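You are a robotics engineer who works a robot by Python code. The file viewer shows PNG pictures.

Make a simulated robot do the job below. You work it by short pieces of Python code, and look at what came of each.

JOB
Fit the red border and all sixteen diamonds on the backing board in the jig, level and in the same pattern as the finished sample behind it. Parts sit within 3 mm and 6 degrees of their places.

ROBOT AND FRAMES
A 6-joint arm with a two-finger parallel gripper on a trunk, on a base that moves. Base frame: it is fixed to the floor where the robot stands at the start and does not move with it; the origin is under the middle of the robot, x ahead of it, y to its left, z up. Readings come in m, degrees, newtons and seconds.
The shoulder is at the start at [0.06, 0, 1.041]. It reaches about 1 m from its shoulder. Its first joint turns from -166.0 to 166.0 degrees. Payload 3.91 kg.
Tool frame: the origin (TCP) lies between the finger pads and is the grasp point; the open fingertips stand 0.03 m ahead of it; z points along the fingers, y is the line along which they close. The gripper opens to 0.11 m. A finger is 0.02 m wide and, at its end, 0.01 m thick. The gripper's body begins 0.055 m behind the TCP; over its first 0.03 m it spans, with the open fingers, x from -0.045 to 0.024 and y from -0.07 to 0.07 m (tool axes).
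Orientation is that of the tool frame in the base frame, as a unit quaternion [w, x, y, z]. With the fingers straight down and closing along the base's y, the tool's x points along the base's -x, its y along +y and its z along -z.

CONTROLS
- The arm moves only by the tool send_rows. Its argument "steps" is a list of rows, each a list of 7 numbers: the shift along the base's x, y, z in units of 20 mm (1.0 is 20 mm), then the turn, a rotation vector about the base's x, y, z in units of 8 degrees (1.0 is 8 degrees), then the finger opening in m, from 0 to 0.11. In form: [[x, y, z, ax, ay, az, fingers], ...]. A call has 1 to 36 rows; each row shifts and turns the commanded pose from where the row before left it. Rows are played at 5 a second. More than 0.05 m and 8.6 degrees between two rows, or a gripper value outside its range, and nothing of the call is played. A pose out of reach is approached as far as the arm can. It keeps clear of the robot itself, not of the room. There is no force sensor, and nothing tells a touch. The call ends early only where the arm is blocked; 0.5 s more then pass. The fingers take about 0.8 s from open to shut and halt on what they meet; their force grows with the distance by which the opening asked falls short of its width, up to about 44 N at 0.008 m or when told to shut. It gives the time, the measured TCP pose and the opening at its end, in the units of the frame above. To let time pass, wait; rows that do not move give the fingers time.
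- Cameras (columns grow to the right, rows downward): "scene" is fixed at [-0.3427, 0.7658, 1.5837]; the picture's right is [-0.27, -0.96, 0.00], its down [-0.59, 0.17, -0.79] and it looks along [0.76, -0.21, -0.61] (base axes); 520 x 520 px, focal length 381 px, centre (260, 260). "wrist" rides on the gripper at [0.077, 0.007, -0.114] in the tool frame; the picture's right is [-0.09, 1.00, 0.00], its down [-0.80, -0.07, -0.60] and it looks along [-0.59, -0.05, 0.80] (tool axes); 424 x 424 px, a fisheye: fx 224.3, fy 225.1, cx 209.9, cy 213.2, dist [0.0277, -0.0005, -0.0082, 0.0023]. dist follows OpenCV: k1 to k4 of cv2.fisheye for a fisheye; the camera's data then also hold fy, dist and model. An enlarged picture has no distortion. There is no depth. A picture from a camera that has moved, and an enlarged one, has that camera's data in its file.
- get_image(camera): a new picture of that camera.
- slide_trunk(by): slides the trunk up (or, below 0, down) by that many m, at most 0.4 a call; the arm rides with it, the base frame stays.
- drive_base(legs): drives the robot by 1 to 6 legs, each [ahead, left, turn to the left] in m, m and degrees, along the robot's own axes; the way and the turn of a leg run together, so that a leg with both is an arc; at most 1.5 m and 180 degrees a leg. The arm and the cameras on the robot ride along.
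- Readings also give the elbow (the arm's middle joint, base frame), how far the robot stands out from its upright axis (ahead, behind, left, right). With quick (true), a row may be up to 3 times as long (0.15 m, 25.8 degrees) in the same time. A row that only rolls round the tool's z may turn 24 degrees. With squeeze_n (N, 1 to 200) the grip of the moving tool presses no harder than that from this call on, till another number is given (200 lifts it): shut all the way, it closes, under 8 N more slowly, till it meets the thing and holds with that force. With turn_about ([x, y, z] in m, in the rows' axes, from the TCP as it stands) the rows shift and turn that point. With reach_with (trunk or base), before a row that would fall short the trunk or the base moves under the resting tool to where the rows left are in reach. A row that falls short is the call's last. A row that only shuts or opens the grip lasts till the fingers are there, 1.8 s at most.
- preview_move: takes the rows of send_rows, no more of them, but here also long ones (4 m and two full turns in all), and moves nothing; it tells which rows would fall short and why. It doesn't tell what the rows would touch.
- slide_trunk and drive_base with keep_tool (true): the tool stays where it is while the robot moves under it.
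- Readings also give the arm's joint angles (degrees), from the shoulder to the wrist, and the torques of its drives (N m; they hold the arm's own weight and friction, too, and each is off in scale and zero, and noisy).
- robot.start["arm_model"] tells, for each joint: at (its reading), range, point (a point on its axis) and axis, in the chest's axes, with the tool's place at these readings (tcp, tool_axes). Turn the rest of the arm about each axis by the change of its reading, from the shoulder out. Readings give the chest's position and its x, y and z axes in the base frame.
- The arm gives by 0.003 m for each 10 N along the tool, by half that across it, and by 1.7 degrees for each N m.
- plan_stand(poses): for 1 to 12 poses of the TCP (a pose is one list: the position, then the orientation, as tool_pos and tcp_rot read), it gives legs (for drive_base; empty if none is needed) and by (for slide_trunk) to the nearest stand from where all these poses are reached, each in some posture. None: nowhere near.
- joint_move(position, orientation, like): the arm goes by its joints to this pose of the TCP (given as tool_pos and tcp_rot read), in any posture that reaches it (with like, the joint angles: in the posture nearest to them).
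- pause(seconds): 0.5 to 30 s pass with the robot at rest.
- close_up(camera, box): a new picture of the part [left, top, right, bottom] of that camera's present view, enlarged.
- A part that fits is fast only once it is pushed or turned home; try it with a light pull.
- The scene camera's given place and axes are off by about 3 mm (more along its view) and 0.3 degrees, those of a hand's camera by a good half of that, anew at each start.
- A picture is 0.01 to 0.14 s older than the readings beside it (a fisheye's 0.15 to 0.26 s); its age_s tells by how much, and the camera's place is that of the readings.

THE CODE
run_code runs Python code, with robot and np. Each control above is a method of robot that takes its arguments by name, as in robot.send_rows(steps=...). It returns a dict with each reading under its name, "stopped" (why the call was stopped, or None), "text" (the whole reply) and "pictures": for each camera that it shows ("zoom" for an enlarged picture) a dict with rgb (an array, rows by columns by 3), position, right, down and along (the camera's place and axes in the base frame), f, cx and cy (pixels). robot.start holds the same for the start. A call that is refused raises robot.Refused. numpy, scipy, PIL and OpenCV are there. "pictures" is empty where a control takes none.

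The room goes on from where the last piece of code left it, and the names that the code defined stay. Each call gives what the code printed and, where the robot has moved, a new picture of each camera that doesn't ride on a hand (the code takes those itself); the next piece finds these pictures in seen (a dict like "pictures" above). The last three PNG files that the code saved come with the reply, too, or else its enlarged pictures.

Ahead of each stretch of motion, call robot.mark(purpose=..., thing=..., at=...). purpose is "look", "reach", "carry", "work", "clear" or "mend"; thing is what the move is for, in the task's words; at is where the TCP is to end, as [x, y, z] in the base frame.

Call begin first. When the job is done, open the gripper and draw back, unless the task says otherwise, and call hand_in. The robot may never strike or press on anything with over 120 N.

Request:
begin()

```text
The code runs in /workdir/runs/start0.
time_s: 0.0
tool_pos: [0.5095, 0.0034, 1.0969]
tcp_rot: [0.0, 0.0, 1.0, 0.0]
grip_width: 0.11
joint angles: [-8.8, 22.0, 0.0, 85.5, 0.0, 72.5, 8.8]
joint torques: [-0.95, -15.93, -0.97, -7.76, -0.89, 0.21, 0.03]
elbow: [0.1736, 0.0192, 1.4587]
trunk travel left (down, up): [-0.456, 0.084]
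robot x, y, heading: [-0.0006, 0.0, 0.3]
stands out: [0.554, 0.28, 0.28, 0.28]
chest position: [0.0009, 0.0003, 1.041]
chest axes: [[1.0, 0.0, -0.0008], [0.0, 1.0, -0.0001], [0.0008, 0.0001, 1.0]]
at 0 s; pictures: scene
```

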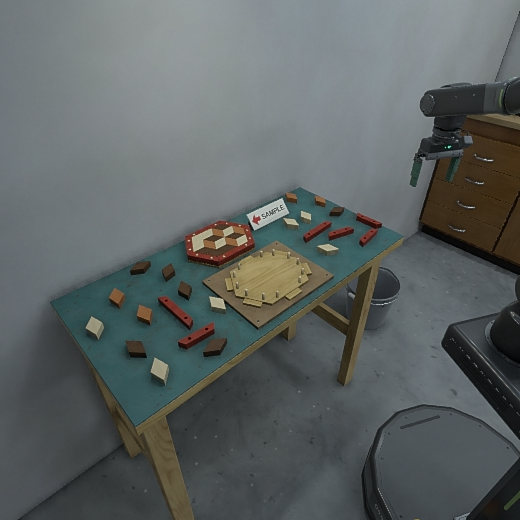

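```python
import numpy as np, json
from PIL import Image
print({k:v for k,v in robot.start.items() if k not in('pictures',)})
for k,p in robot.start['pictures'].items():
    print(k,{a:b for a,b in p.items() if a!='rgb'})
def save(p,name,scale=1):
    im=Image.fromarray(np.asarray(p['rgb']).astype(np.uint8))
    if scale!=1: im=im.resize((int(im.width*scale),int(im.height*scale)),Image.LANCZOS)
    im.save(name)
r=robot.close_up(camera='scene',box=[180,200,340,360])
print(r['text']); z0=r['pictures']['zoom']; print({a:b for a,b in z0.items() if a!='rgb'}, z0['rgb'].shape)
save(z0,'z0.png')
r=robot.get_image(camera='wrist'); w0=r['pictures']['wrist'];print({a:b for a,b in w0.items() if a!='rgb'})
save(w0,'w0.png',2)
```

```text
{'stopped': None, 'text': 'time_s: 0.0\ntool_pos: [0.5095, 0.0034, 1.0969]\ntcp_rot: [0.0, 0.0, 1.0, 0.0]\ngrip_width: 0.11\njoint angles: [-8.8, 22.0, 0.0, 85.5, 0.0, 72.5, 8.8]\njoint torques: [-0.95, -15.93, -0.97, -7.76, -0.89, 0.21, 0.03]\nelbow: [0.1736, 0.0192, 1.4587]\ntrunk travel left (down, up): [-0.456, 0.084]\nrobot x, y, heading: [-0.0006, 0.0, 0.3]\nstands out: [0.554, 0.28, 0.28, 0.28]\nchest position: [0.0009, 0.0003, 1.041]\nchest axes: [[1.0, 0.0, -0.0008], [0.0, 1.0, -0.0001], [0.0008, 0.0001, 1.0]]', 'time_s': 0.0, 'tool_pos': [0.5095, 0.0034, 1.0969], 'tcp_rot': [0.0, 0.0, 1.0, 0.0], 'grip_width': 0.11, 'joint angles': [-8.8, 22.0, 0.0, 85.5, 0.0, 72.5, 8.8], 'joint torques': [-0.95, -15.93, -0.97, -7.76, -0.89, 0.21, 0.03], 'elbow': [0.1736, 0.0192, 1.4587], 'trunk travel left (down, up)': [-0.456, 0.084], 'robot x, y, heading': [-0.0006, 0.0, 0.3], 'stands out': [0.554, 0.28, 0.28, 0.28], 'chest position': [0.0009, 0.0003, 1.041], 'chest axes': [[1.0, 0.0, -0.0008], [0.0, 1.0, -0.0001], [0.0008, 0.0001, 1.0]], 'arm_model':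 {'at': [-8.79, 22.04, 0.0, 85.5, 0.0, 72.46, 8.79], 'range': [[-164.0, 164.0], [-84.0, 118.0], [0.0, 0.0], [2.0, 152.0], [-164.0, 164.0], [-115.0, 115.0], [-172.0, 172.0]], 'point': [[0.0593, -0.0001, -0.1798], [0.0591, -0.0001, 0.0002], [0.1069, 0.0072, 0.1198], [0.1725, 0.0174, 0.4176], [0.2662, 0.0319, 0.3353], [0.5069, 0.0032, 0.2617], [0.5069, 0.0032, 0.1917]], 'axis': [[0.0008, 0.0001, -1.0], [-0.1528, 0.9883, 0.0], [0.0, 0.0, 0.0], [-0.1528, 0.9883, 0.0], [0.9425, 0.1457, -0.3007], [-0.1528, 0.9883, -0.0001], [0.0007, 0.0001, -1.0]], 'slides': [False, False, False, False, False, False, False], 'tcp': [0.507, 0.0032, 0.0567], 'tool_axes': [[-1.0, 0.0, -0.0007], [0.0, 1.0, 0.0001], [0.0007, 0.0001, -1.0]]}}
scene {'position': array([-0.3427,  0.7658,  1.5837]), 'right': array([-0.272 , -0.9623,  0.    ]), 'down': array([-0.5906,  0.1669, -0.7895]), 'along': array([ 0.7598, -0.2147, -0.6137]), 'f': 381.3, 'cx': 260.0, 'cy': 260.0, 'age_s': 0.035}
wrist {'position': array([0.433 , 0.0113, 1.2117]), 'right': array([ 8.720e-02,  9.962e-01, -3.000e-04]), 'down': array([ 0.8016, -0.07  ,  0.5938]), 'along': array([ 0.5915, -0.0521, -0.8046]), 'f': 224.3, 'cx': 209.9, 'cy': 213.2, 'fy': 225.1, 'dist': array([ 0.0277, -0.0005, -0.0082,  0.0023]), 'model': 'fisheye', 'age_s': 0.203}
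3.25 times; it has an f, cx and cy of its own
{'position': array([-0.3427,  0.7658,  1.5837]), 'right': array([-0.272 , -0.9623,  0.    ]), 'down': array([-0.5906,  0.1669, -0.7895]), 'along': array([ 0.7598, -0.2147, -0.6137]), 'f': 1239.2, 'cx': 260.0, 'cy': 195.0, 'age_s': 0.035} (520, 520, 3)
{'position': array([0.433 , 0.0113, 1.2117]), 'right': array([ 8.720e-02,  9.962e-01, -3.000e-04]), 'down': array([ 0.8016, -0.07  ,  0.5938]), 'along': array([ 0.5915, -0.0521, -0.8046]), 'f': 224.3, 'cx': 209.9, 'cy': 213.2, 'fy': 225.1, 'dist': array([ 0.0277, -0.0005, -0.0082,  0.0023]), 'model': 'fisheye', 'age_s': 0.203}
at 0 s; pictures: z0.png, w0.png
```

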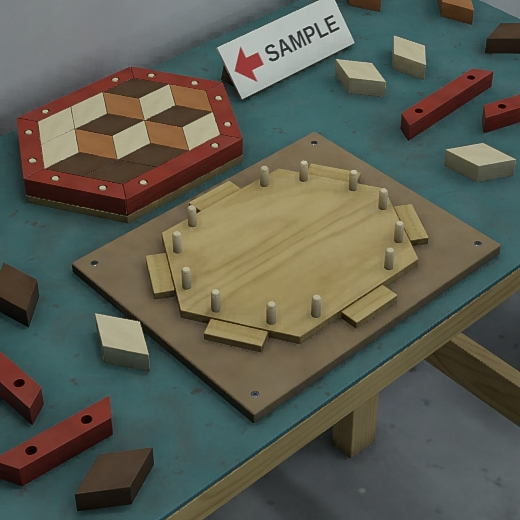

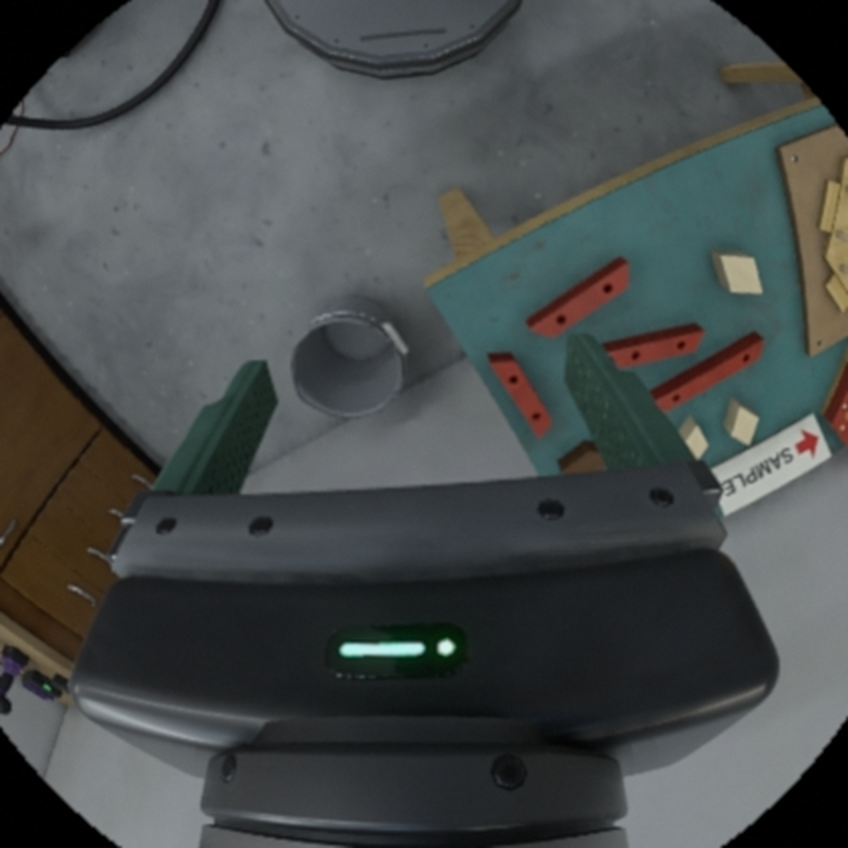

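```python
def zoom(cam,box,name=None,scale=1):
    r=robot.close_up(camera=cam,box=list(map(float,box))); p=r['pictures']['zoom']
    if name: save(p,name,scale)
    return p
zs=zoom('scene',[178,200,264,286],'zs.png',2)
zj=zoom('scene',[210,222,324,336],'zj.png',2)
zl=zoom('scene',[70,240,240,410],'zl.png',2)
```

```text
at 0 s; pictures: zs.png, zj.png, zl.png
```

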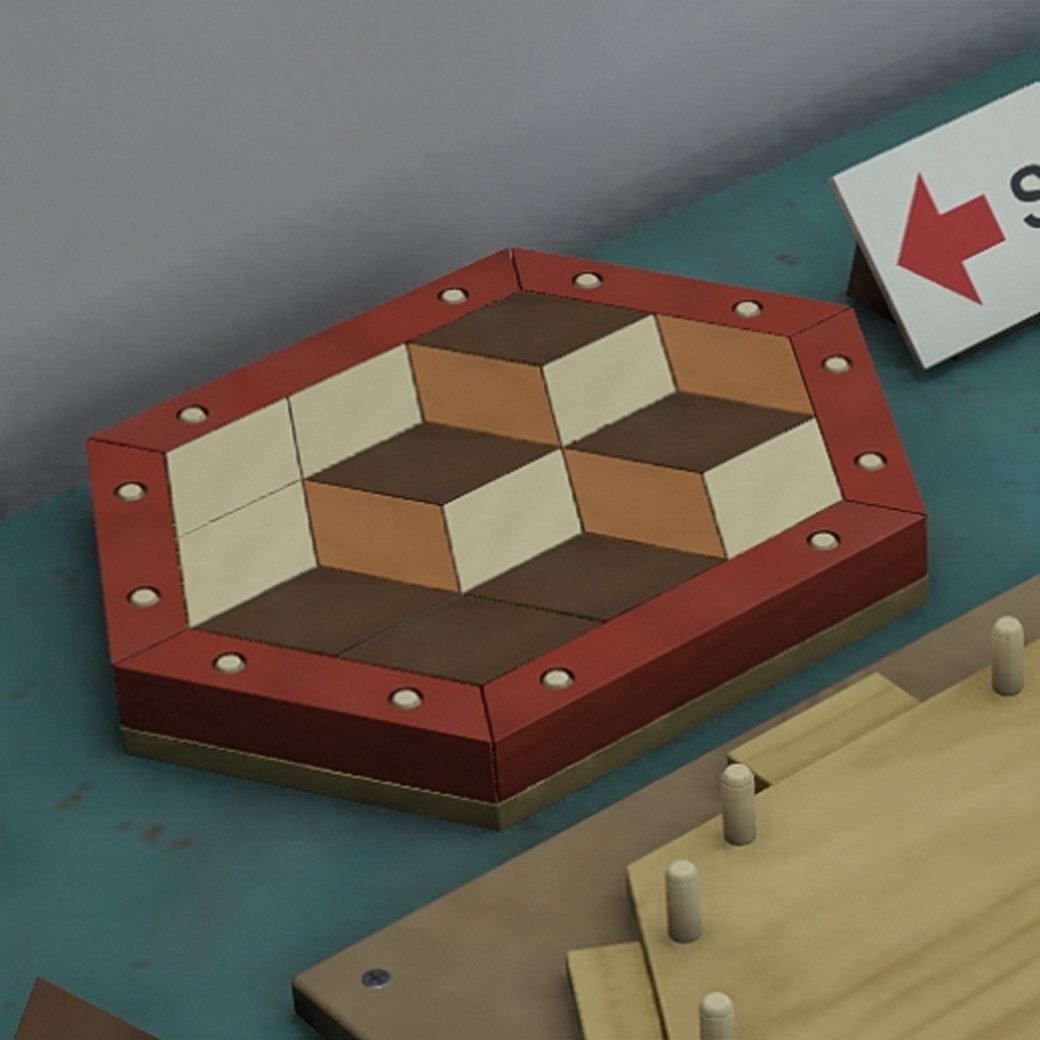

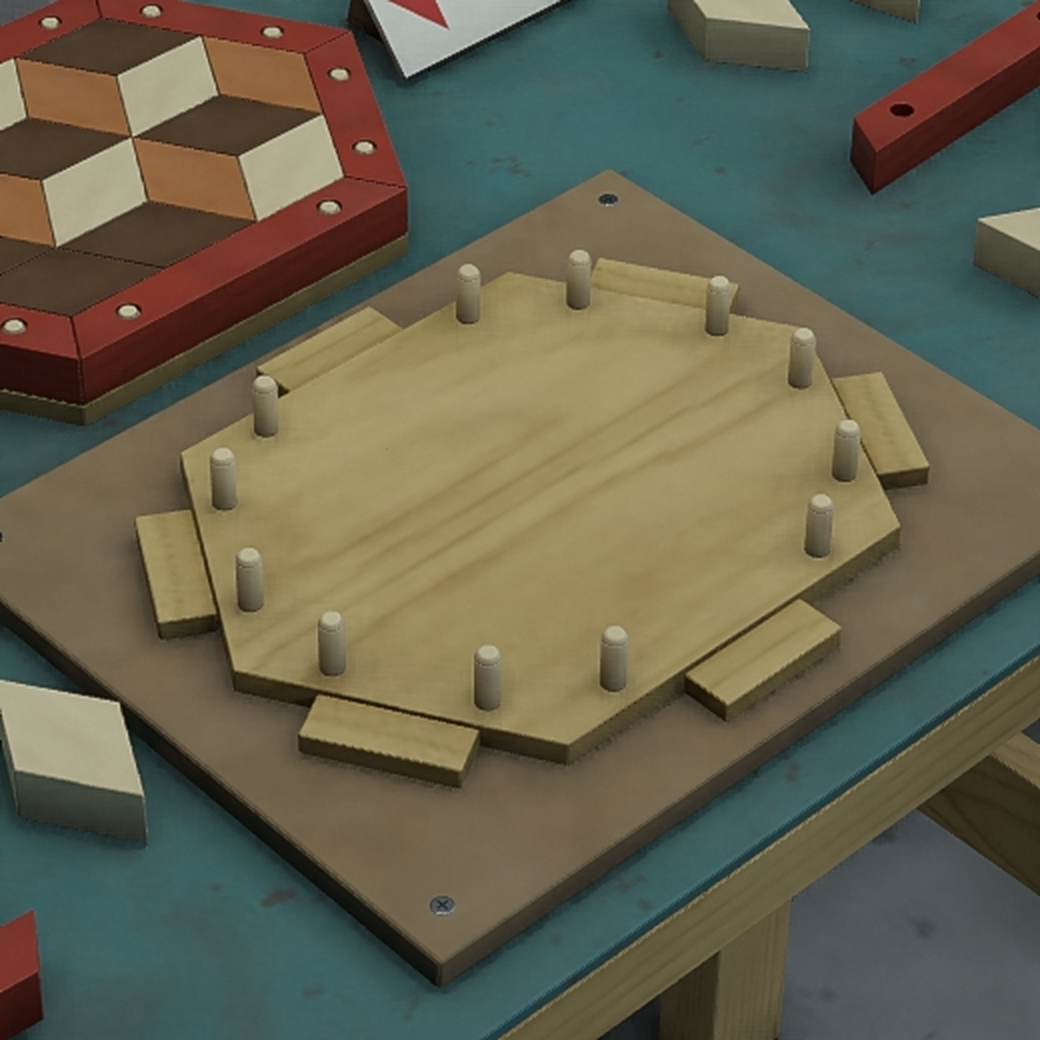

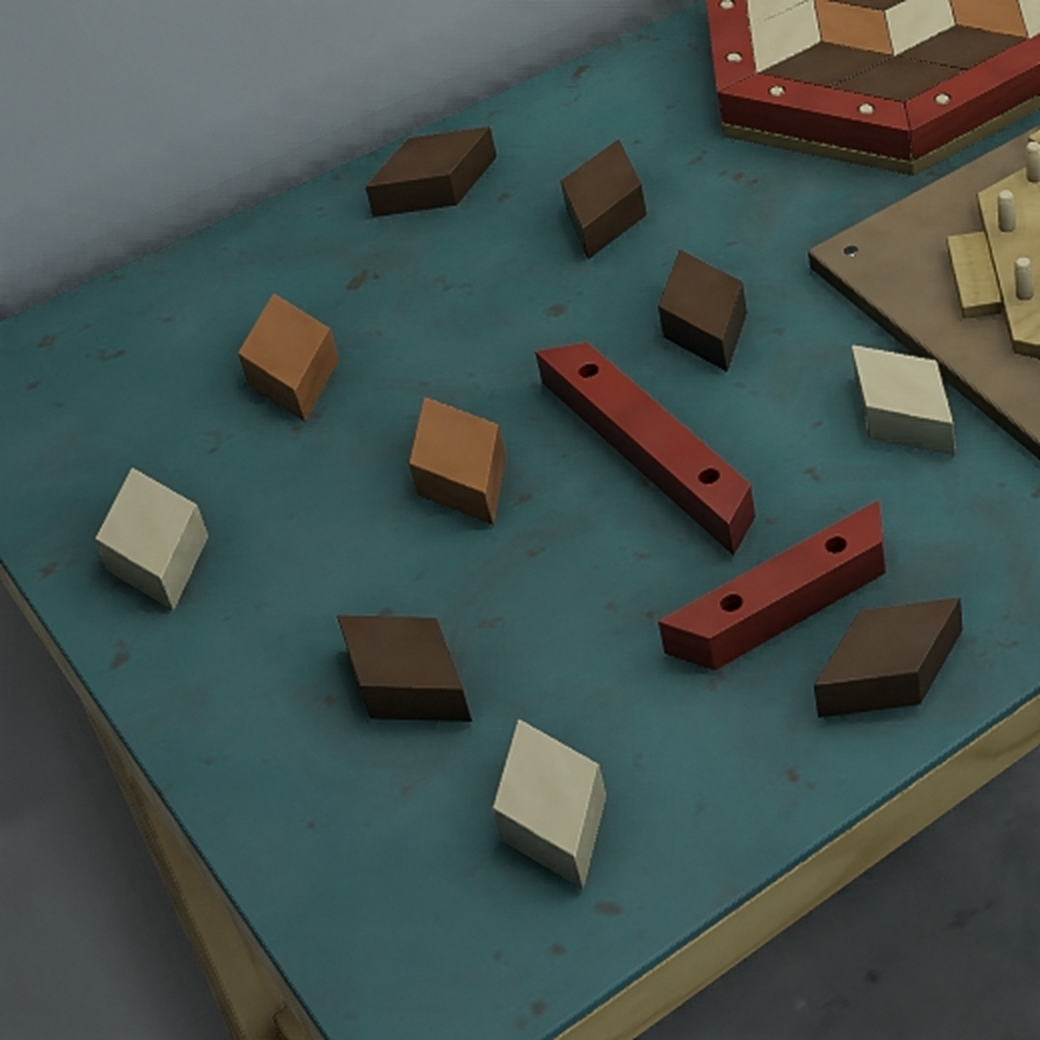

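```python
zr=zoom('scene',[270,170,410,310],'zr.png',2)
zt=zoom('scene',[40,130,430,520],'zt.png',2)
s0=robot.get_image(camera='scene')['pictures']['scene']
save(s0,'s0.png',2)
```

```text
at 0 s; pictures: zr.png, zt.png, s0.png
```

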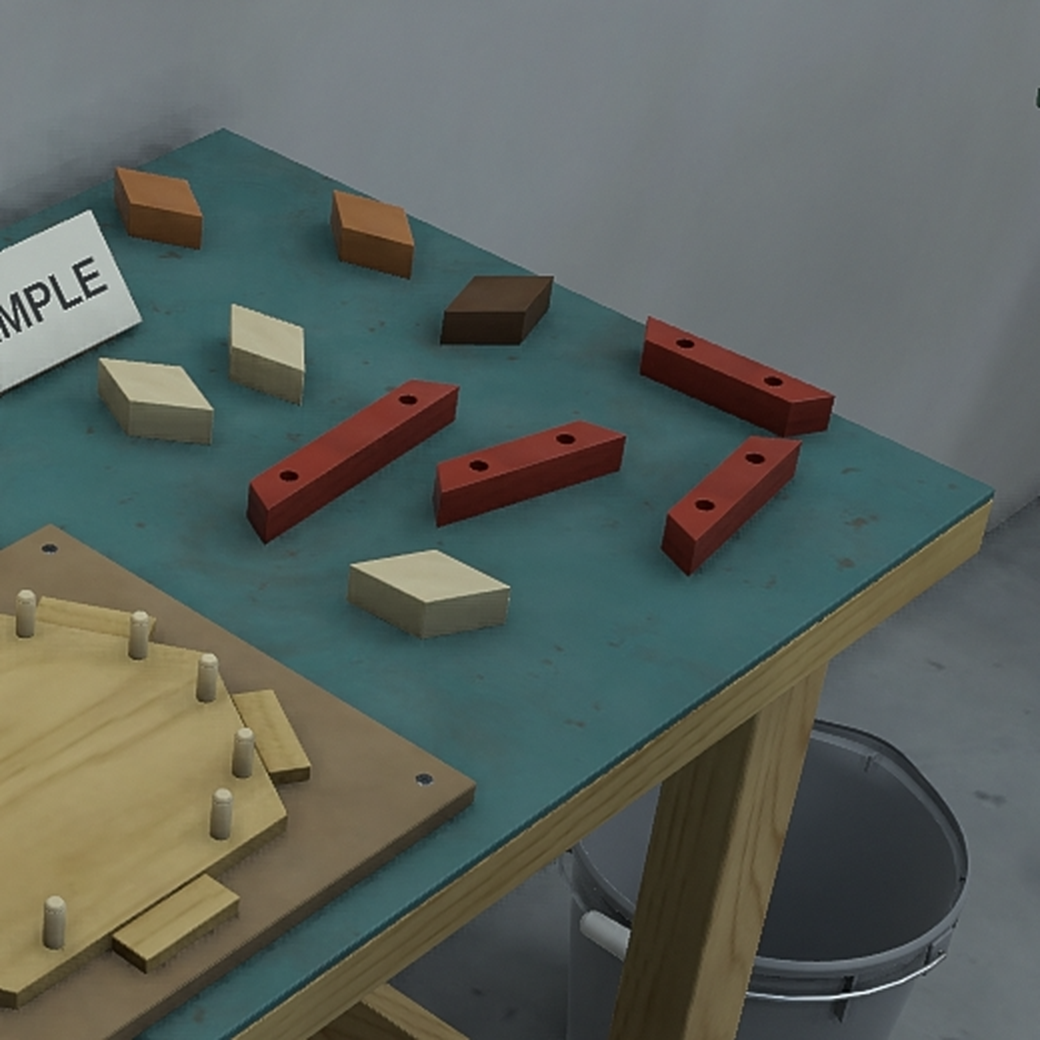

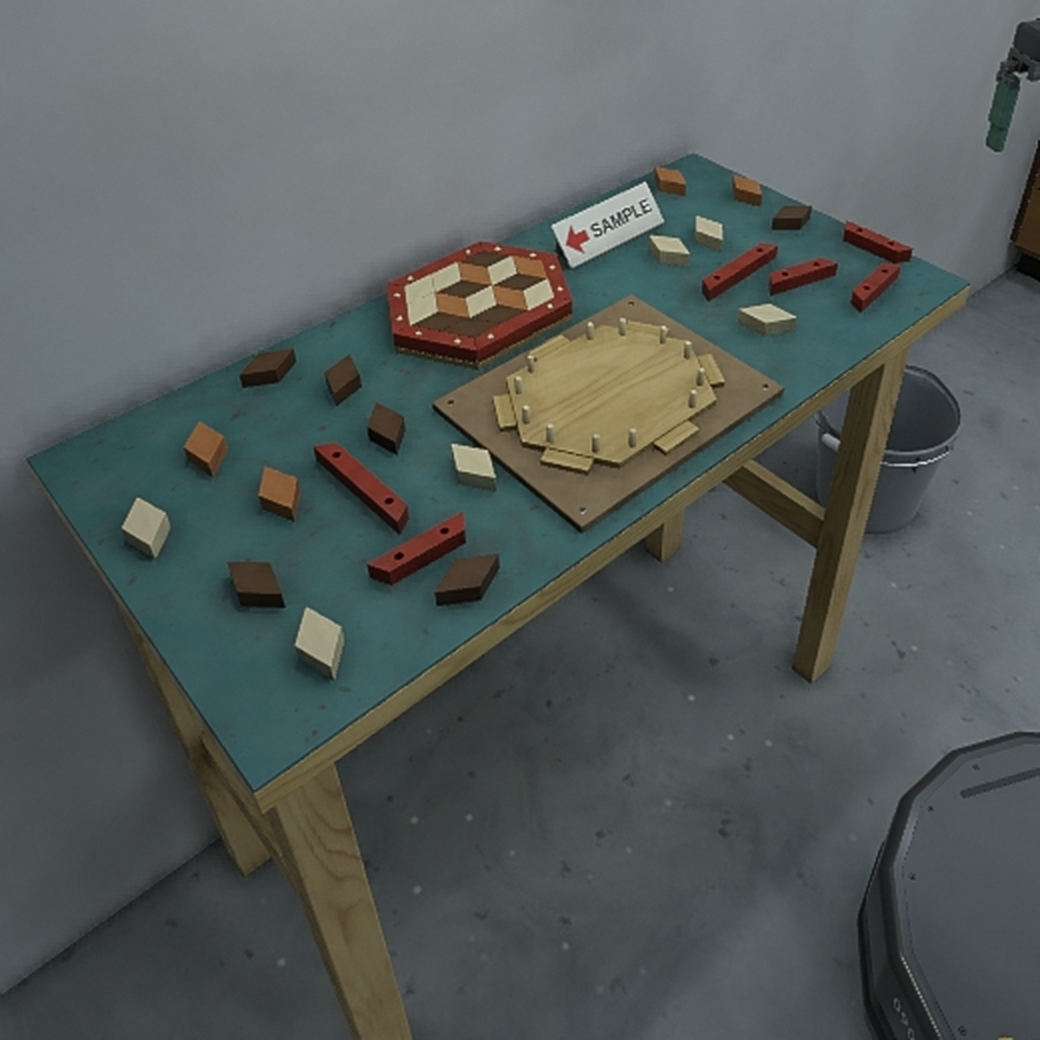

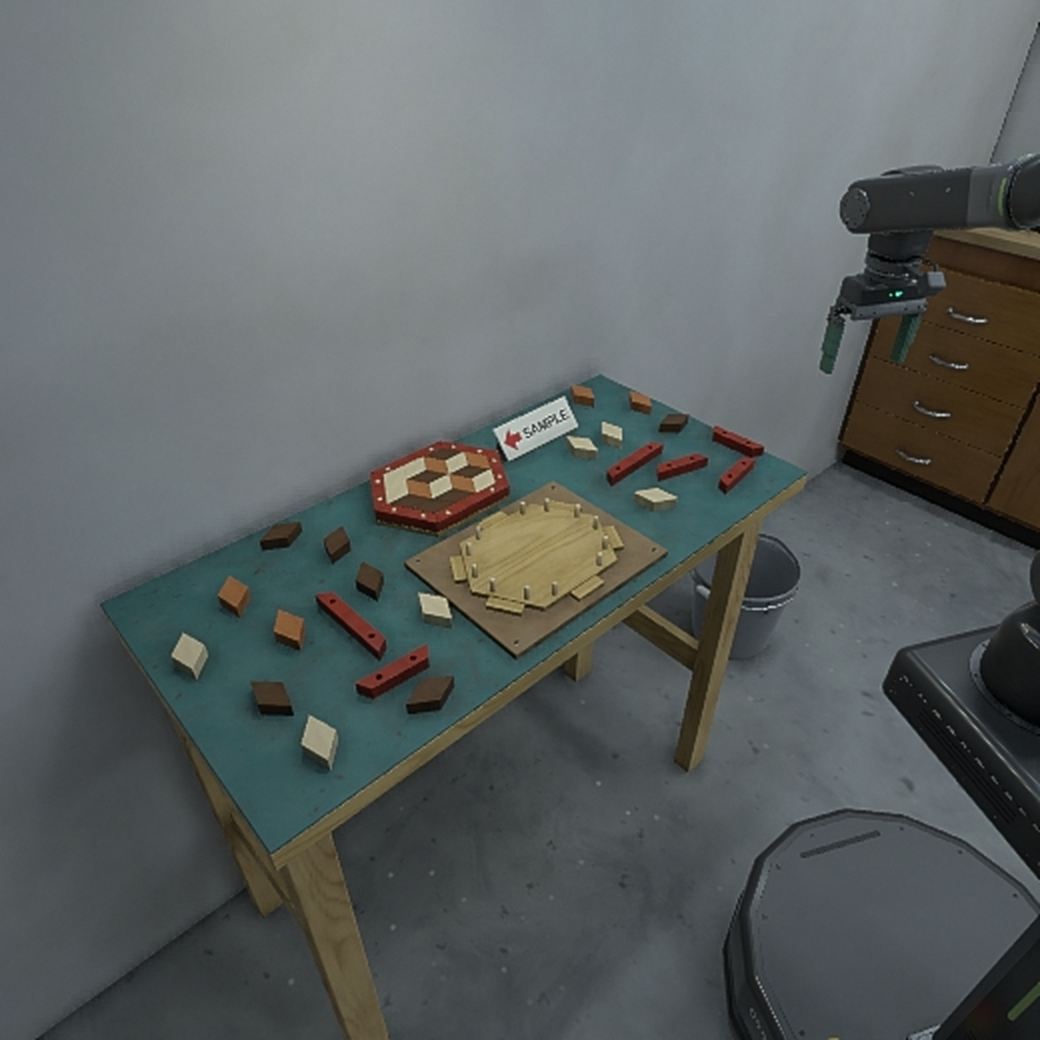

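```python
import cv2
def ray(p,uv):
    uv=np.atleast_2d(np.asarray(uv,float))
    fx=p['f']; fy=p.get('fy',p['f'])
    x=(uv[:,0]-p['cx'])/fx; y=(uv[:,1]-p['cy'])/fy
    if p.get('model')=='fisheye':
        k=p['dist']; td=np.hypot(x,y); t=td.copy()
        for _ in range(12):
            t2=t*t
            f=t*(1+k[0]*t2+k[1]*t2**2+k[2]*t2**3+k[3]*t2**4)-td
            df=1+3*k[0]*t2+5*k[1]*t2**2+7*k[2]*t2**3+9*k[3]*t2**4
            t=t-f/df
        s=np.sin(t)/np.maximum(td,1e-12)
        d=np.c_[x*s,y*s,np.cos(t)]
    else: d=np.c_[x,y,np.ones_like(x)]
    Rm=np.array([p['right'],p['down'],p['along']],float)
    d=d@Rm
    return d/np.linalg.norm(d,axis=1,keepdims=True)
def proj(p,P):
    P=np.atleast_2d(np.asarray(P,float))
    Rm=np.array([p['right'],p['down'],p['along']],float)
    c=(P-p['position'])@np.linalg.inv(Rm)
    fx=p['f']; fy=p.get('fy',p['f'])
    if p.get('model')=='fisheye':
        k=p['dist']; r=np.hypot(c[:,0],c[:,1]); t=np.arctan2(r,c[:,2]); t2=t*t
        td=t*(1+k[0]*t2+k[1]*t2**2+k[2]*t2**3+k[3]*t2**4)
        s=td/np.maximum(r,1e-12)
        return np.c_[p['cx']+fx*c[:,0]*s,p['cy']+fy*c[:,1]*s]
    return np.c_[p['cx']+fx*c[:,0]/c[:,2],p['cy']+fy*c[:,1]/c[:,2]]
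def onz(p,uv,z):
    d=ray(p,uv); t=(z-p['position'][2])/d[:,2]
    return p['position']+d*t[:,None]
def tri(obs):
    A=np.zeros((3,3)); b=np.zeros(3)
    for p,uv in obs:
        d=ray(p,uv)[0]; M=np.eye(3)-np.outer(d,d); A+=M; b+=M@p['position']
    X=np.linalg.solve(A,b)
    return X,[np.linalg.norm(np.cross(X-p['position'],ray(p,uv)[0])) for p,uv in obs]
wz=zoom('wrist',[235,105,385,255],'wz.png',2)
print({a:b for a,b in wz.items() if a!='rgb'},wz['rgb'].shape)
wz2=zoom('wrist',[324,50,424,200],'wz2.png',2)
print({a:b for a,b in wz2.items() if a!='rgb'},wz2['rgb'].shape)
```

```text
{'position': array([0.433 , 0.0113, 1.2117]), 'right': array([ 8.720e-02,  9.962e-01, -3.000e-04]), 'down': array([ 0.8016, -0.07  ,  0.5938]), 'along': array([ 0.5915, -0.0521, -0.8046]), 'f': 441.7, 'cx': -50.1, 'cy': 306.0, 'age_s': 0.203} (424, 424, 3)
{'position': array([0.433 , 0.0113, 1.2117]), 'right': array([ 8.720e-02,  9.962e-01, -3.000e-04]), 'down': array([ 0.8016, -0.07  ,  0.5938]), 'along': array([ 0.5915, -0.0521, -0.8046]), 'f': 203.8, 'cx': -13.2, 'cy': 436.8, 'age_s': 0.203} (424, 424, 3)
at 0 s; pictures: wz.png, wz2.png
```

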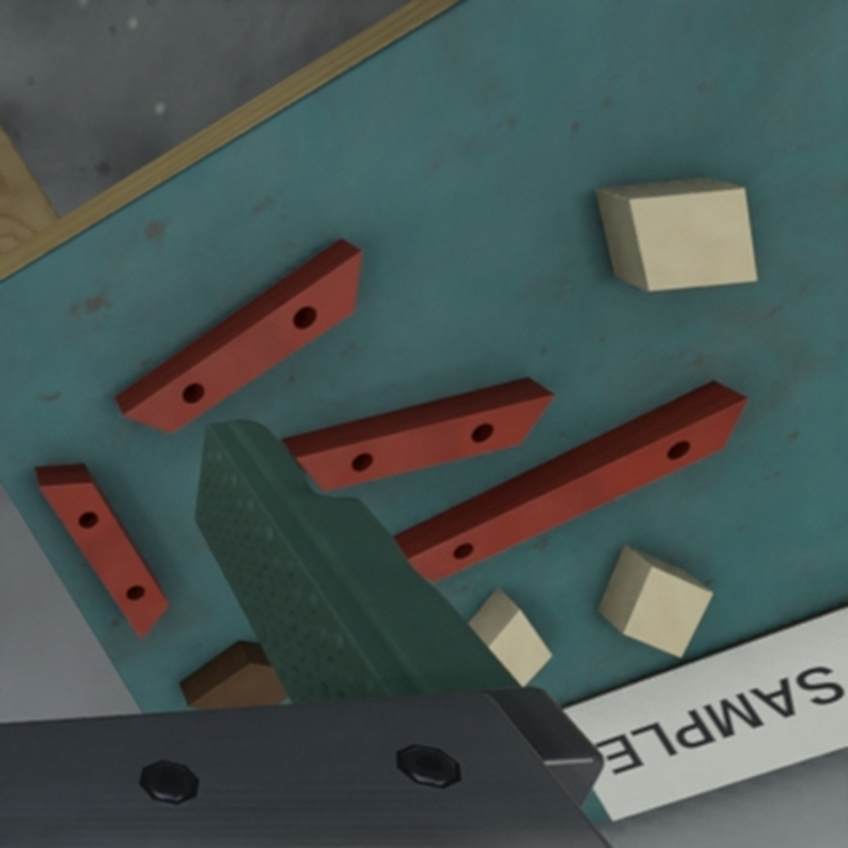

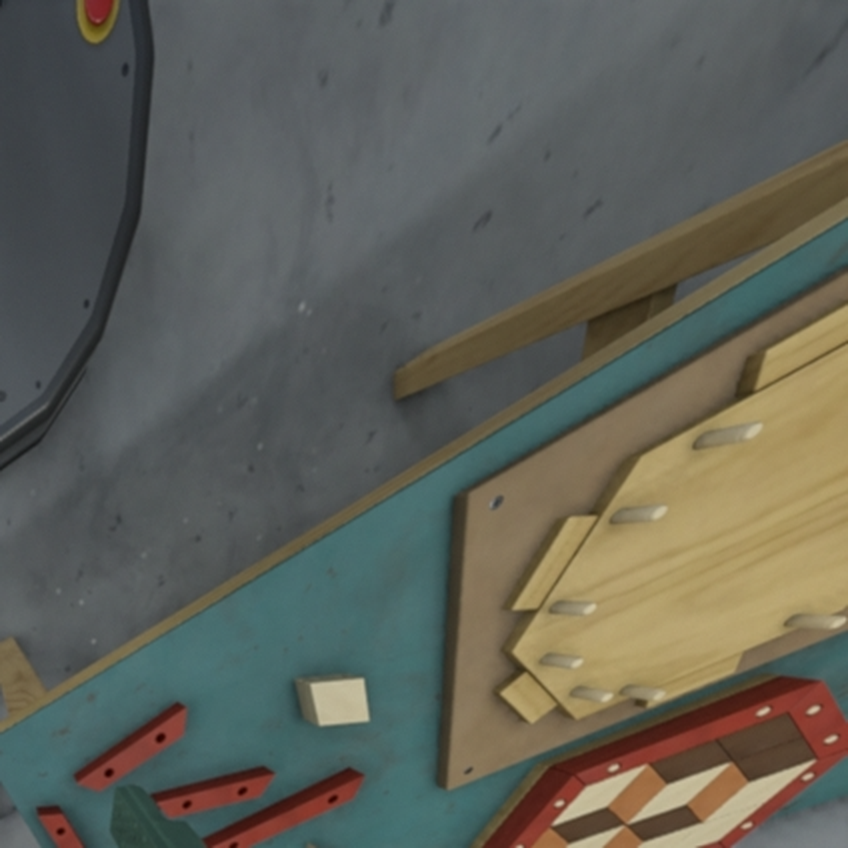

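```python
pairs=[((755,458),(193,393)),((705,505),(305,317)),((566,439),(362,462)),((479,466),(482,433)),((408,400),(463,551)),((289,476),(678,451)),((773,381),(88,520)),((685,343),(135,593))]
for a,b in pairs:
    X,e=tri([(zr,np.array(a)/2),(wz,np.array(b)/2)]); print(X.round(4),np.round(e,4))
for a,b in [((424,779),(496,503)),((49,548),(468,771))]:
    X,e=tri([(zr,np.array(a)/2),(wz2,np.array(b)/2)]); print(X.round(4),np.round(e,4))
```

```text
[0.5822 0.116  0.8749] [0.0001 0.0001]
[0.5552 0.1552 0.8744] [0.0001 0.0001]
[0.6199 0.1906 0.8744] [0.0002 0.0002]
[0.6111 0.2376 0.8737] [0.0003 0.0003]
[0.6699 0.2465 0.874 ] [0.0006 0.0006]
[0.6271 0.3225 0.8732] [0.0005 0.0005]
[0.6373 0.0763 0.8755] [0. 0.]
[0.6791 0.0998 0.8755] [0.0003 0.0003]
[0.4264 0.3443 0.8641] [0.0001 0.0001]
[0.614  0.439  0.8648] [0.0009 0.0009]
at 0 s; pictures: none, as the robot has not moved
```

```python
for nm,uv in [('FL',(254,793)),('FR',(970,285)),('BR',(693,153)),('BL',(27,460))]:
    print(nm,onz(zt,np.array(uv)/2,0.854).round(4))
# vertical edges for height
def height(p,top,bot,ztop):
    X=onz(p,np.array(top)/2,ztop)[0]
    zs_=np.linspace(ztop-0.05,ztop,501)
    uv=proj(p,np.c_[np.full(501,X[0]),np.full(501,X[1]),zs_])
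    e=np.linalg.norm(uv-np.array(bot)/2,axis=1); return ztop-zs_[e.argmin()],e.min()
print(height(zl,(574,853),(583,889),0.874),height(zl,(464,688),(471,720),0.874),height(zl,(710,640),(715,670),0.874),height(zr,(427,601),(424,638),0.874))
for nm,pts in dict(d1=[(519,720),(599,764),(574,853),(493,808)],d2=[(337,616),(436,617),(464,688),(361,686)],s=[(659,621),(878,502),(882,540),(710,640)],l=[(536,352),(586,342),(751,486),(730,521)]).items():
    P=onz(zl,np.array(pts)/2,0.874); print(nm,P.round(4)[:,:2].tolist(),np.linalg.norm(P-np.roll(P,-1,0),axis=1).round(4))
```

```text
FL [[0.1052 0.8975 0.854 ]]
FR [[0.551 0.008 0.854]]
BR [[0.986  0.2191 0.854 ]]
BL [[0.5345 1.1126 0.854 ]]
(np.float64(0.021600000000000064), np.float64(0.1603429687872894)) (np.float64(0.01880000000000004), np.float64(1.0468616826763397)) (np.float64(0.017900000000000027), np.float64(0.2300741300508689)) (np.float64(0.019399999999999973), np.float64(0.9896013506675959))
d1 [[0.2518, 0.8471], [0.2237, 0.8202], [0.1877, 0.832], [0.2147, 0.8585]] [0.039  0.0379 0.0379 0.0388]
d2 [[0.3218, 0.9123], [0.3108, 0.8752], [0.2726, 0.8662], [0.2842, 0.9036]] [0.0387 0.0393 0.0392 0.0387]
s [[0.2852, 0.7918], [0.3237, 0.6987], [0.3028, 0.7008], [0.2704, 0.7739]] [0.1008 0.0209 0.0799 0.0232]
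l [[0.4525, 0.8275], [0.453, 0.8058], [0.3467, 0.7475], [0.3297, 0.7584]] [0.0217 0.1212 0.0202 0.1409]
at 0 s; pictures: none, as the robot has not moved
```

```python
TH=np.radians(26.4)
EU=np.array([np.sin(TH),-np.cos(TH),0]) # table right
EV=np.array([np.cos(TH),np.sin(TH),0])  # table depth
O=np.array([0.328,0.453,0])
def T2B(u,v,z): return O+np.multiply.outer(u,EU)+np.multiply.outer(v,EV)+np.multiply.outer(z,[0,0,1.])
def B2T(P): P=np.asarray(P)-O; return np.stack([P@EU,P@EV,P[...,2]],-1)
def rect(p,u0,u1,v0,v1,z,res):
    us=np.arange(u0,u1,res)+res/2; vs=np.arange(v1,v0,-res)-res/2
    U,V=np.meshgrid(us,vs); P=T2B(U.ravel(),V.ravel(),np.full(U.size,z))
    uv=proj(p,P).astype(np.float32)-0.5
    return cv2.remap(np.asarray(p['rgb']).astype(np.uint8),uv[:,0].reshape(U.shape),uv[:,1].reshape(U.shape),cv2.INTER_CUBIC)
Image.fromarray(rect(zt,-0.52,0.52,-0.02,0.5,0.874,0.0008)).save('top.png')
a=zoom('scene',[196,284,240,328],None); b=zoom('scene',[140,350,184,394]); c=zoom('scene',[175,312,219,356]); d=zoom('scene',[228,274,272,318])
m=np.vstack([np.hstack([a['rgb'],b['rgb']]),np.hstack([c['rgb'],d['rgb']])]); Image.fromarray(m).save('m.png')
Image.fromarray(rect(zs,-0.13,0.13,0.24,0.48,0.88,0.00025)).save('samp.png')
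```

```text
at 0 s; pictures: top.png, m.png, samp.png
```

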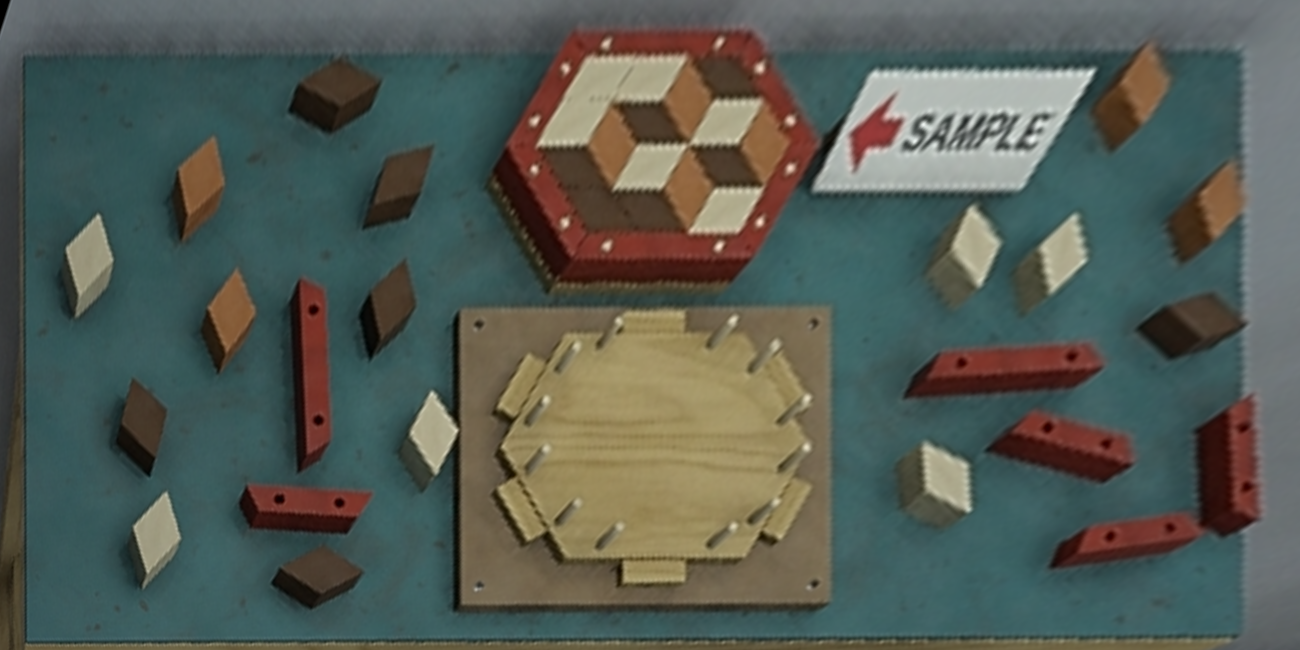

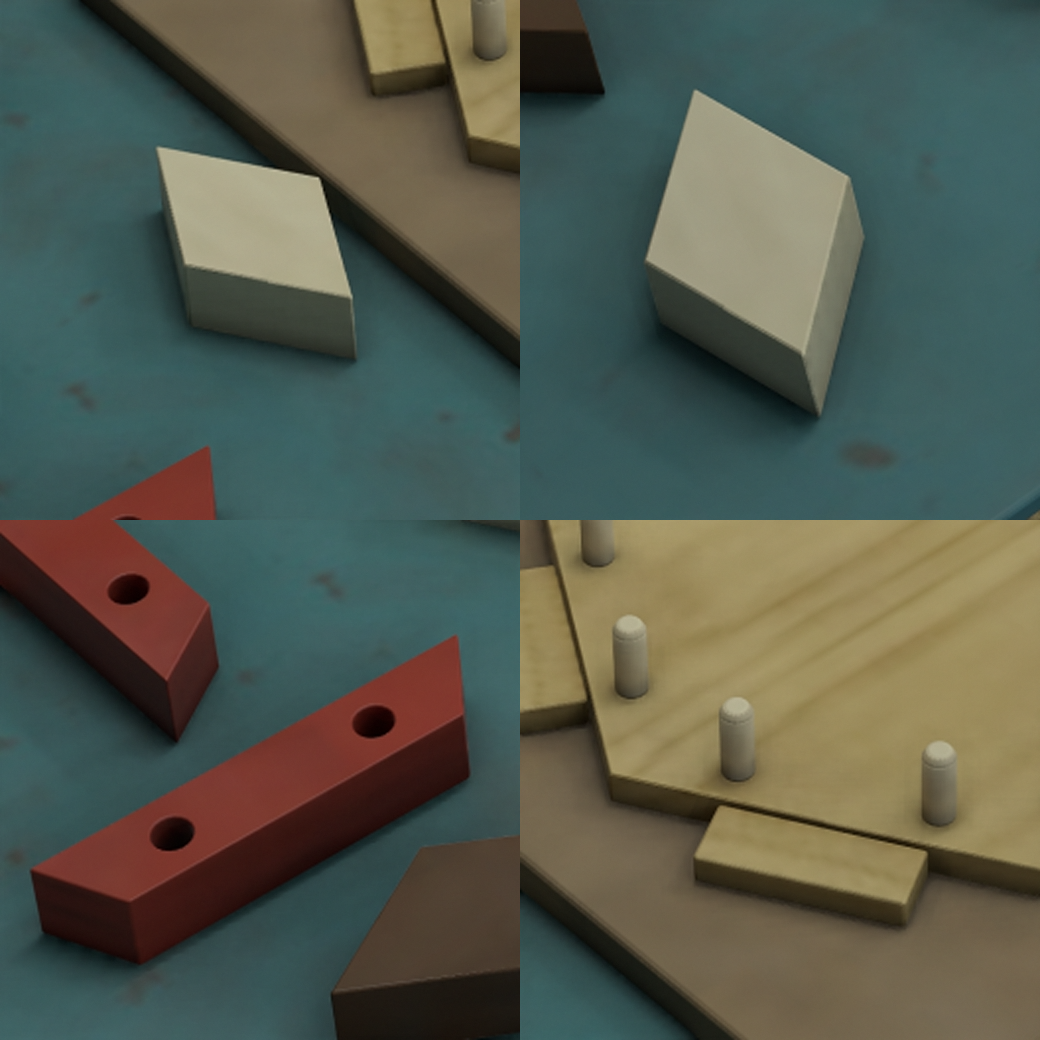

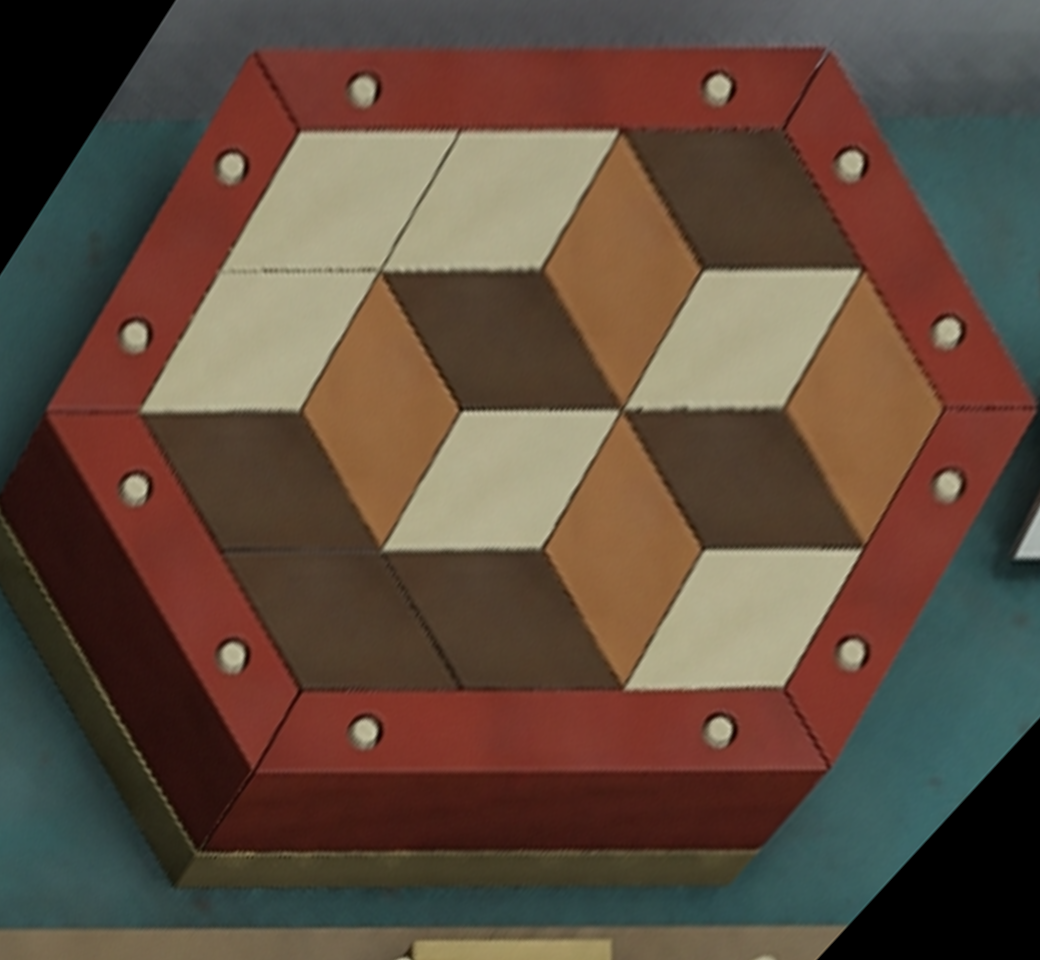

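```python
import time
from scipy.optimize import least_squares
from scipy.spatial.transform import Rotation as Rot
from scipy.ndimage import map_coordinates, gaussian_filter1d
from PIL import ImageDraw
def Rz(a): c,s=np.cos(a),np.sin(a); return np.array([[c,-s,0],[s,c,0],[0,0,1.]])
S3=np.sqrt(3)
def dia_poly(a): return np.array([[a*S3/2,0],[0,a/2],[-a*S3/2,0],[0,-a/2]])
def strip_poly(Li,w):  # outer side at +y ; origin mid between holes
    Lo=Li+2*w/S3
    return np.array([[Li/2,-w/2],[Lo/2,w/2],[-Lo/2,w/2],[-Li/2,-w/2]])
def prism_samples(poly,h,n=10,nv=3,lo=0.1):
    # origin at top face centre; returns pts,tangents,n1,n2(face normals),tag
    P=[];T=[];N1=[];N2=[];G=[]
    m=len(poly)
    for i in range(m):
        a=np.r_[poly[i],0];b=np.r_[poly[(i+1)%m],0];c=np.r_[poly[i-1],0]
        t=(b-a)/np.linalg.norm(b-a); no=np.array([t[1],-t[0],0]); tp=(a-c)/np.linalg.norm(a-c); npv=np.array([tp[1],-tp[0],0])
        ni=n if np.isscalar(n) else n[i]
        for s in np.linspace(lo,1-lo,ni):
            q=a+(b-a)*s
            P.append(q);T.append(t);N1.append([0,0,1]);N2.append(no);G.append(0)
            P.append(q-[0,0,h]);T.append(t);N1.append([0,0,-1]);N2.append(no);G.append(1)
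        for s in np.linspace(0.25,0.75,nv):
            P.append(a-[0,0,h*s]);T.append([0,0,1]);N1.append(npv);N2.append(no);G.append(2)
    return tuple(np.array(x,float) for x in (P,T,N1,N2,G))
def circ_samples(c,r,n=16,tag=3):
    th=np.arange(n)*2*np.pi/n
    P=np.c_[c[0]+r*np.cos(th),c[1]+r*np.sin(th),np.full(n,c[2])]; T=np.c_[-np.sin(th),np.cos(th),0*th]
    N=np.tile([0,0,1.],(n,1)); return P,T,N,N.copy(),np.full(n,float(tag))
def cat(*L): return tuple(np.concatenate(x) for x in zip(*L))
def xf(S,R,t): return (S[0]@R.T+t,S[1]@R.T,S[2]@R.T,S[3]@R.T,S[4])
def facing(S,cam,m=0.08):
    d=cam-S[0]; d/=np.linalg.norm(d,axis=1,keepdims=True)
    a=(S[2]*d).sum(1); b=(S[3]*d).sum(1)
    return (np.maximum(a,b)>m), (a*b<0)
def fimg(p):
    if '_f' not in p: p['_f']=np.asarray(p['rgb']).astype(np.float32)
    return p['_f']
def search(p,uv,nrm,W,L=2,sig=0.8):
    im=fimg(p); n=len(uv)
    s=np.arange(-W-2,W+2.01,0.5); tt=np.linspace(-L,L,5)
    tg=np.c_[-nrm[:,1],nrm[:,0]]
    X=uv[:,None,None,:]+s[None,:,None,None]*nrm[:,None,None,:]+tt[None,None,:,None]*tg[:,None,None,:]-0.5
    H,Wd=im.shape[:2]
    ins=(X[...,0].min((1,2))>1)&(X[...,0].max((1,2))<Wd-2)&(X[...,1].min((1,2))>1)&(X[...,1].max((1,2))<H-2)
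    v=cv2.remap(im,X[...,0].reshape(n,-1).astype(np.float32),X[...,1].reshape(n,-1).astype(np.float32),cv2.INTER_LINEAR).reshape(n,len(s),5,3).mean(2)
    g=np.linalg.norm(gaussian_filter1d(v,sig*2,axis=1,order=1,mode='nearest'),axis=2)*2
    gw=g*np.exp(-0.5*(s/(1.2*W))**2)
    gw[:,:3]=0;gw[:,-3:]=0
    k=gw.argmax(1); k=np.clip(k,1,len(s)-2); i=np.arange(n)
    for _ in range(2):
        k=np.clip(k+(g[i,np.minimum(k+1,len(s)-1)]>g[i,k]).astype(int)-(g[i,k-1]>g[i,k]).astype(int),1,len(s)-2)
    a,b,c=g[i,k-1],g[i,k],g[i,k+1]
    den=a-2*b+c; off=np.where(den<-1e-6,0.5*(a-c)/np.minimum(den,-1e-6),0).clip(-1,1)
    d=s[k]+off*0.5
    return d,b,ins&(np.abs(d)<=W)&(b>=a)&(b>=c)
def measure(p,S,vis,W,gmin=2.5,L=2):
    idx=np.nonzero(vis)[0]
    if len(idx)==0: return idx,np.zeros((0,2)),np.zeros((0,2))
    uv=proj(p,S[0][idx]); t=proj(p,S[0][idx]+S[1][idx]*1e-4)-uv; t/=np.linalg.norm(t,axis=1,keepdims=True)+1e-12
    nr=np.c_[-t[:,1],t[:,0]]
    d,g,ok=search(p,uv,nr,W,L); ok&=g>gmin
    return idx[ok],(uv+nr*d[:,None])[ok],nr[ok]
def fit(pics,model,x0,Ws=(14,8,4,2.5),prior=None,visf=None,xs=None,fs=0.5,camf=None):
    x=np.array(x0,float)
    for W in Ws:
        obs=[]
        for p in pics:
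            q=camf(p,x) if camf else p
            S=model(x,q); vis,sil=facing(S,q['position'])
            if visf: vis&=visf(S,q,sil)
            obs.append((p,)+measure(q,S,vis,W))
        def res(x):
            r=[]
            for p,idx,uv,nr in obs:
                q=camf(p,x) if camf else p
                if len(idx): r.append(((proj(q,model(x,q)[0][idx])-uv)*nr).sum(1))
            if prior: r.append(prior(x))
            return np.concatenate(r)
        sol=least_squares(res,x,loss='soft_l1' if W>5 else 'cauchy',f_scale=max(fs,W/8),x_scale=xs if xs is not None else 'jac')
        x=sol.x
    r=res(x)
    return x,dict(n=len(r),med=float(np.median(np.abs(r))),obs=obs,r=r)
def draw(p,S,vis=None,scale=2,obs=None,col=(0,255,0)):
    im=Image.fromarray(np.asarray(p['rgb']).astype(np.uint8)); im=im.resize((int(im.width*scale),int(im.height*scale)),Image.BICUBIC); d=ImageDraw.Draw(im)
    if vis is None: vis=facing(S,p['position'])[0]
    for u,v in proj(p,S[0][vis])*scale: d.ellipse([u-1.2,v-1.2,u+1.2,v+1.2],fill=col)
    if obs is not None:
        for u,v in obs*scale: d.point([u,v],fill=(255,0,255))
    return im
def zoom_at(cam,P,size,base=None):
    base=base if base is not None else s0
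    uv=proj(base,P)[0]; N=base['rgb'].shape[0]
    l=np.clip(uv[0]-size/2,0,N-size); t=np.clip(uv[1]-size/2,0,N-size)
    return zoom(cam,[l,t,l+size,t+size])
# rough guesses: top-face corners in the enlarged pictures (2x px)
G={'c_a':(zl,[(519,720),(599,764),(574,853),(493,808)]),'c_b':(zl,[(133,468),(196,503),(160,578),(96,541)]),'c_c':(zl,[(852,346),(936,360),(953,423),(866,405)]),
'b_a':(zl,[(337,616),(436,617),(464,688),(361,686)]),'b_b':(zl,[(960,598),(918,673),(815,686),(862,610)]),'b_c':(zl,[(679,250),(742,281),(724,339),(659,307)]),
'b_d':(zl,[(619,140),(641,187),(583,228),(561,180)]),'b_e':(zl,[(490,127),(452,176),(366,187),(407,138)]),
'o_a':(zl,[(275,294),(329,327),(294,389),(238,354)]),'o_b':(zl,[(426,398),(498,422),(485,491),(409,464)]),
'c_d':(zr,[(349,565),(434,549),(510,587),(427,601)]),'c_e':(zr,[(99,358),(181,365),(213,410),(129,402)]),'c_f':(zr,[(232,304),(303,327),(303,372),(230,346)]),
'o_c':(zr,[(115,167),(186,175),(202,216),(128,206)]),'o_d':(zr,[(334,191),(404,208),(413,246),(340,226)]),'b_f':(zr,[(553,276),(521,313),(442,313),(478,276)])}
ZT=0.874
SP={}; D0={}
for k,(p,pts) in G.items():
    P=onz(p,np.array(pts)/2,ZT); c=P.mean(0); d1=P[2]-P[0]; d2=P[3]-P[1]; d=d1 if np.linalg.norm(d1)>np.linalg.norm(d2) else d2
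    x0=[c[0],c[1],np.arctan2(d[1],d[0]),0.039,0.02]
    SP[k]=zoom_at('scene',c-[0,0,0.01],60)
    mod=lambda x,q: xf(prism_samples(dia_poly(x[3]),x[4]),Rz(x[2]),[x[0],x[1],ZT])
    x,inf=fit([SP[k]],mod,x0,Ws=(8,4,2.5)); D0[k]=x
    print(k,B2T(np.r_[x[:2],ZT])[:2].round(4),round(np.degrees(x[2]),1),(x[3:]*1000).round(2),inf['n'],round(inf['med'],2))
print(onz(s0,[(895/2,655/2)],0.86),onz(s0,[(895/2,655/2)],0.80))
```

```text
c_a [-0.3946  0.0742] -166.9 [39.41 19.25] 69 0.16
c_b [-0.4488  0.2962] -167.5 [39.53 19.16] 69 0.13
c_c [-0.1728  0.1542] -150.9 [39.47 19.11] 56 0.17
b_a [-0.4047  0.1666] -137.4 [39.26 19.59] 56 0.27
b_b [-0.2622  0.0446] 113.4 [39.24 19.49] 69 0.11
b_c [-0.2053  0.2617] -170.6 [39.37 19.34] 69 0.13
b_d [-0.1964  0.3609] 160.6 [39.32 19.25] 65 0.14
b_e [-0.2479  0.4348] 118.0 [39.44 19.3 ] 69 0.12
o_a [-0.359   0.3592] -171.6 [39.46 19.29] 69 0.1
o_b [-0.3344  0.2517] -161.0 [39.39 19.47] 69 0.13
c_d [0.2373 0.1182] -119.6 [39.56 19.07] 69 0.12
c_e [0.2608 0.3039] -147.6 [39.52 19.15] 69 0.18
c_f [0.3309 0.2971] -170.6 [39.49 19.22] 55 0.13
o_c [0.3966 0.4336] -157.8 [39.4 19.8] 69 0.11
o_d [0.4585 0.3402] -165.8 [39.43 19.79] 68 0.14
b_f [0.446  0.2483] 103.8 [39.42 19.38] 68 0.09
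[[0.15819627 0.13345062 0.86      ]] [[0.19972422 0.08102425 0.8       ]]
at 0 s; pictures: 029_zoom.png, 030_zoom.png, 031_zoom.png
```

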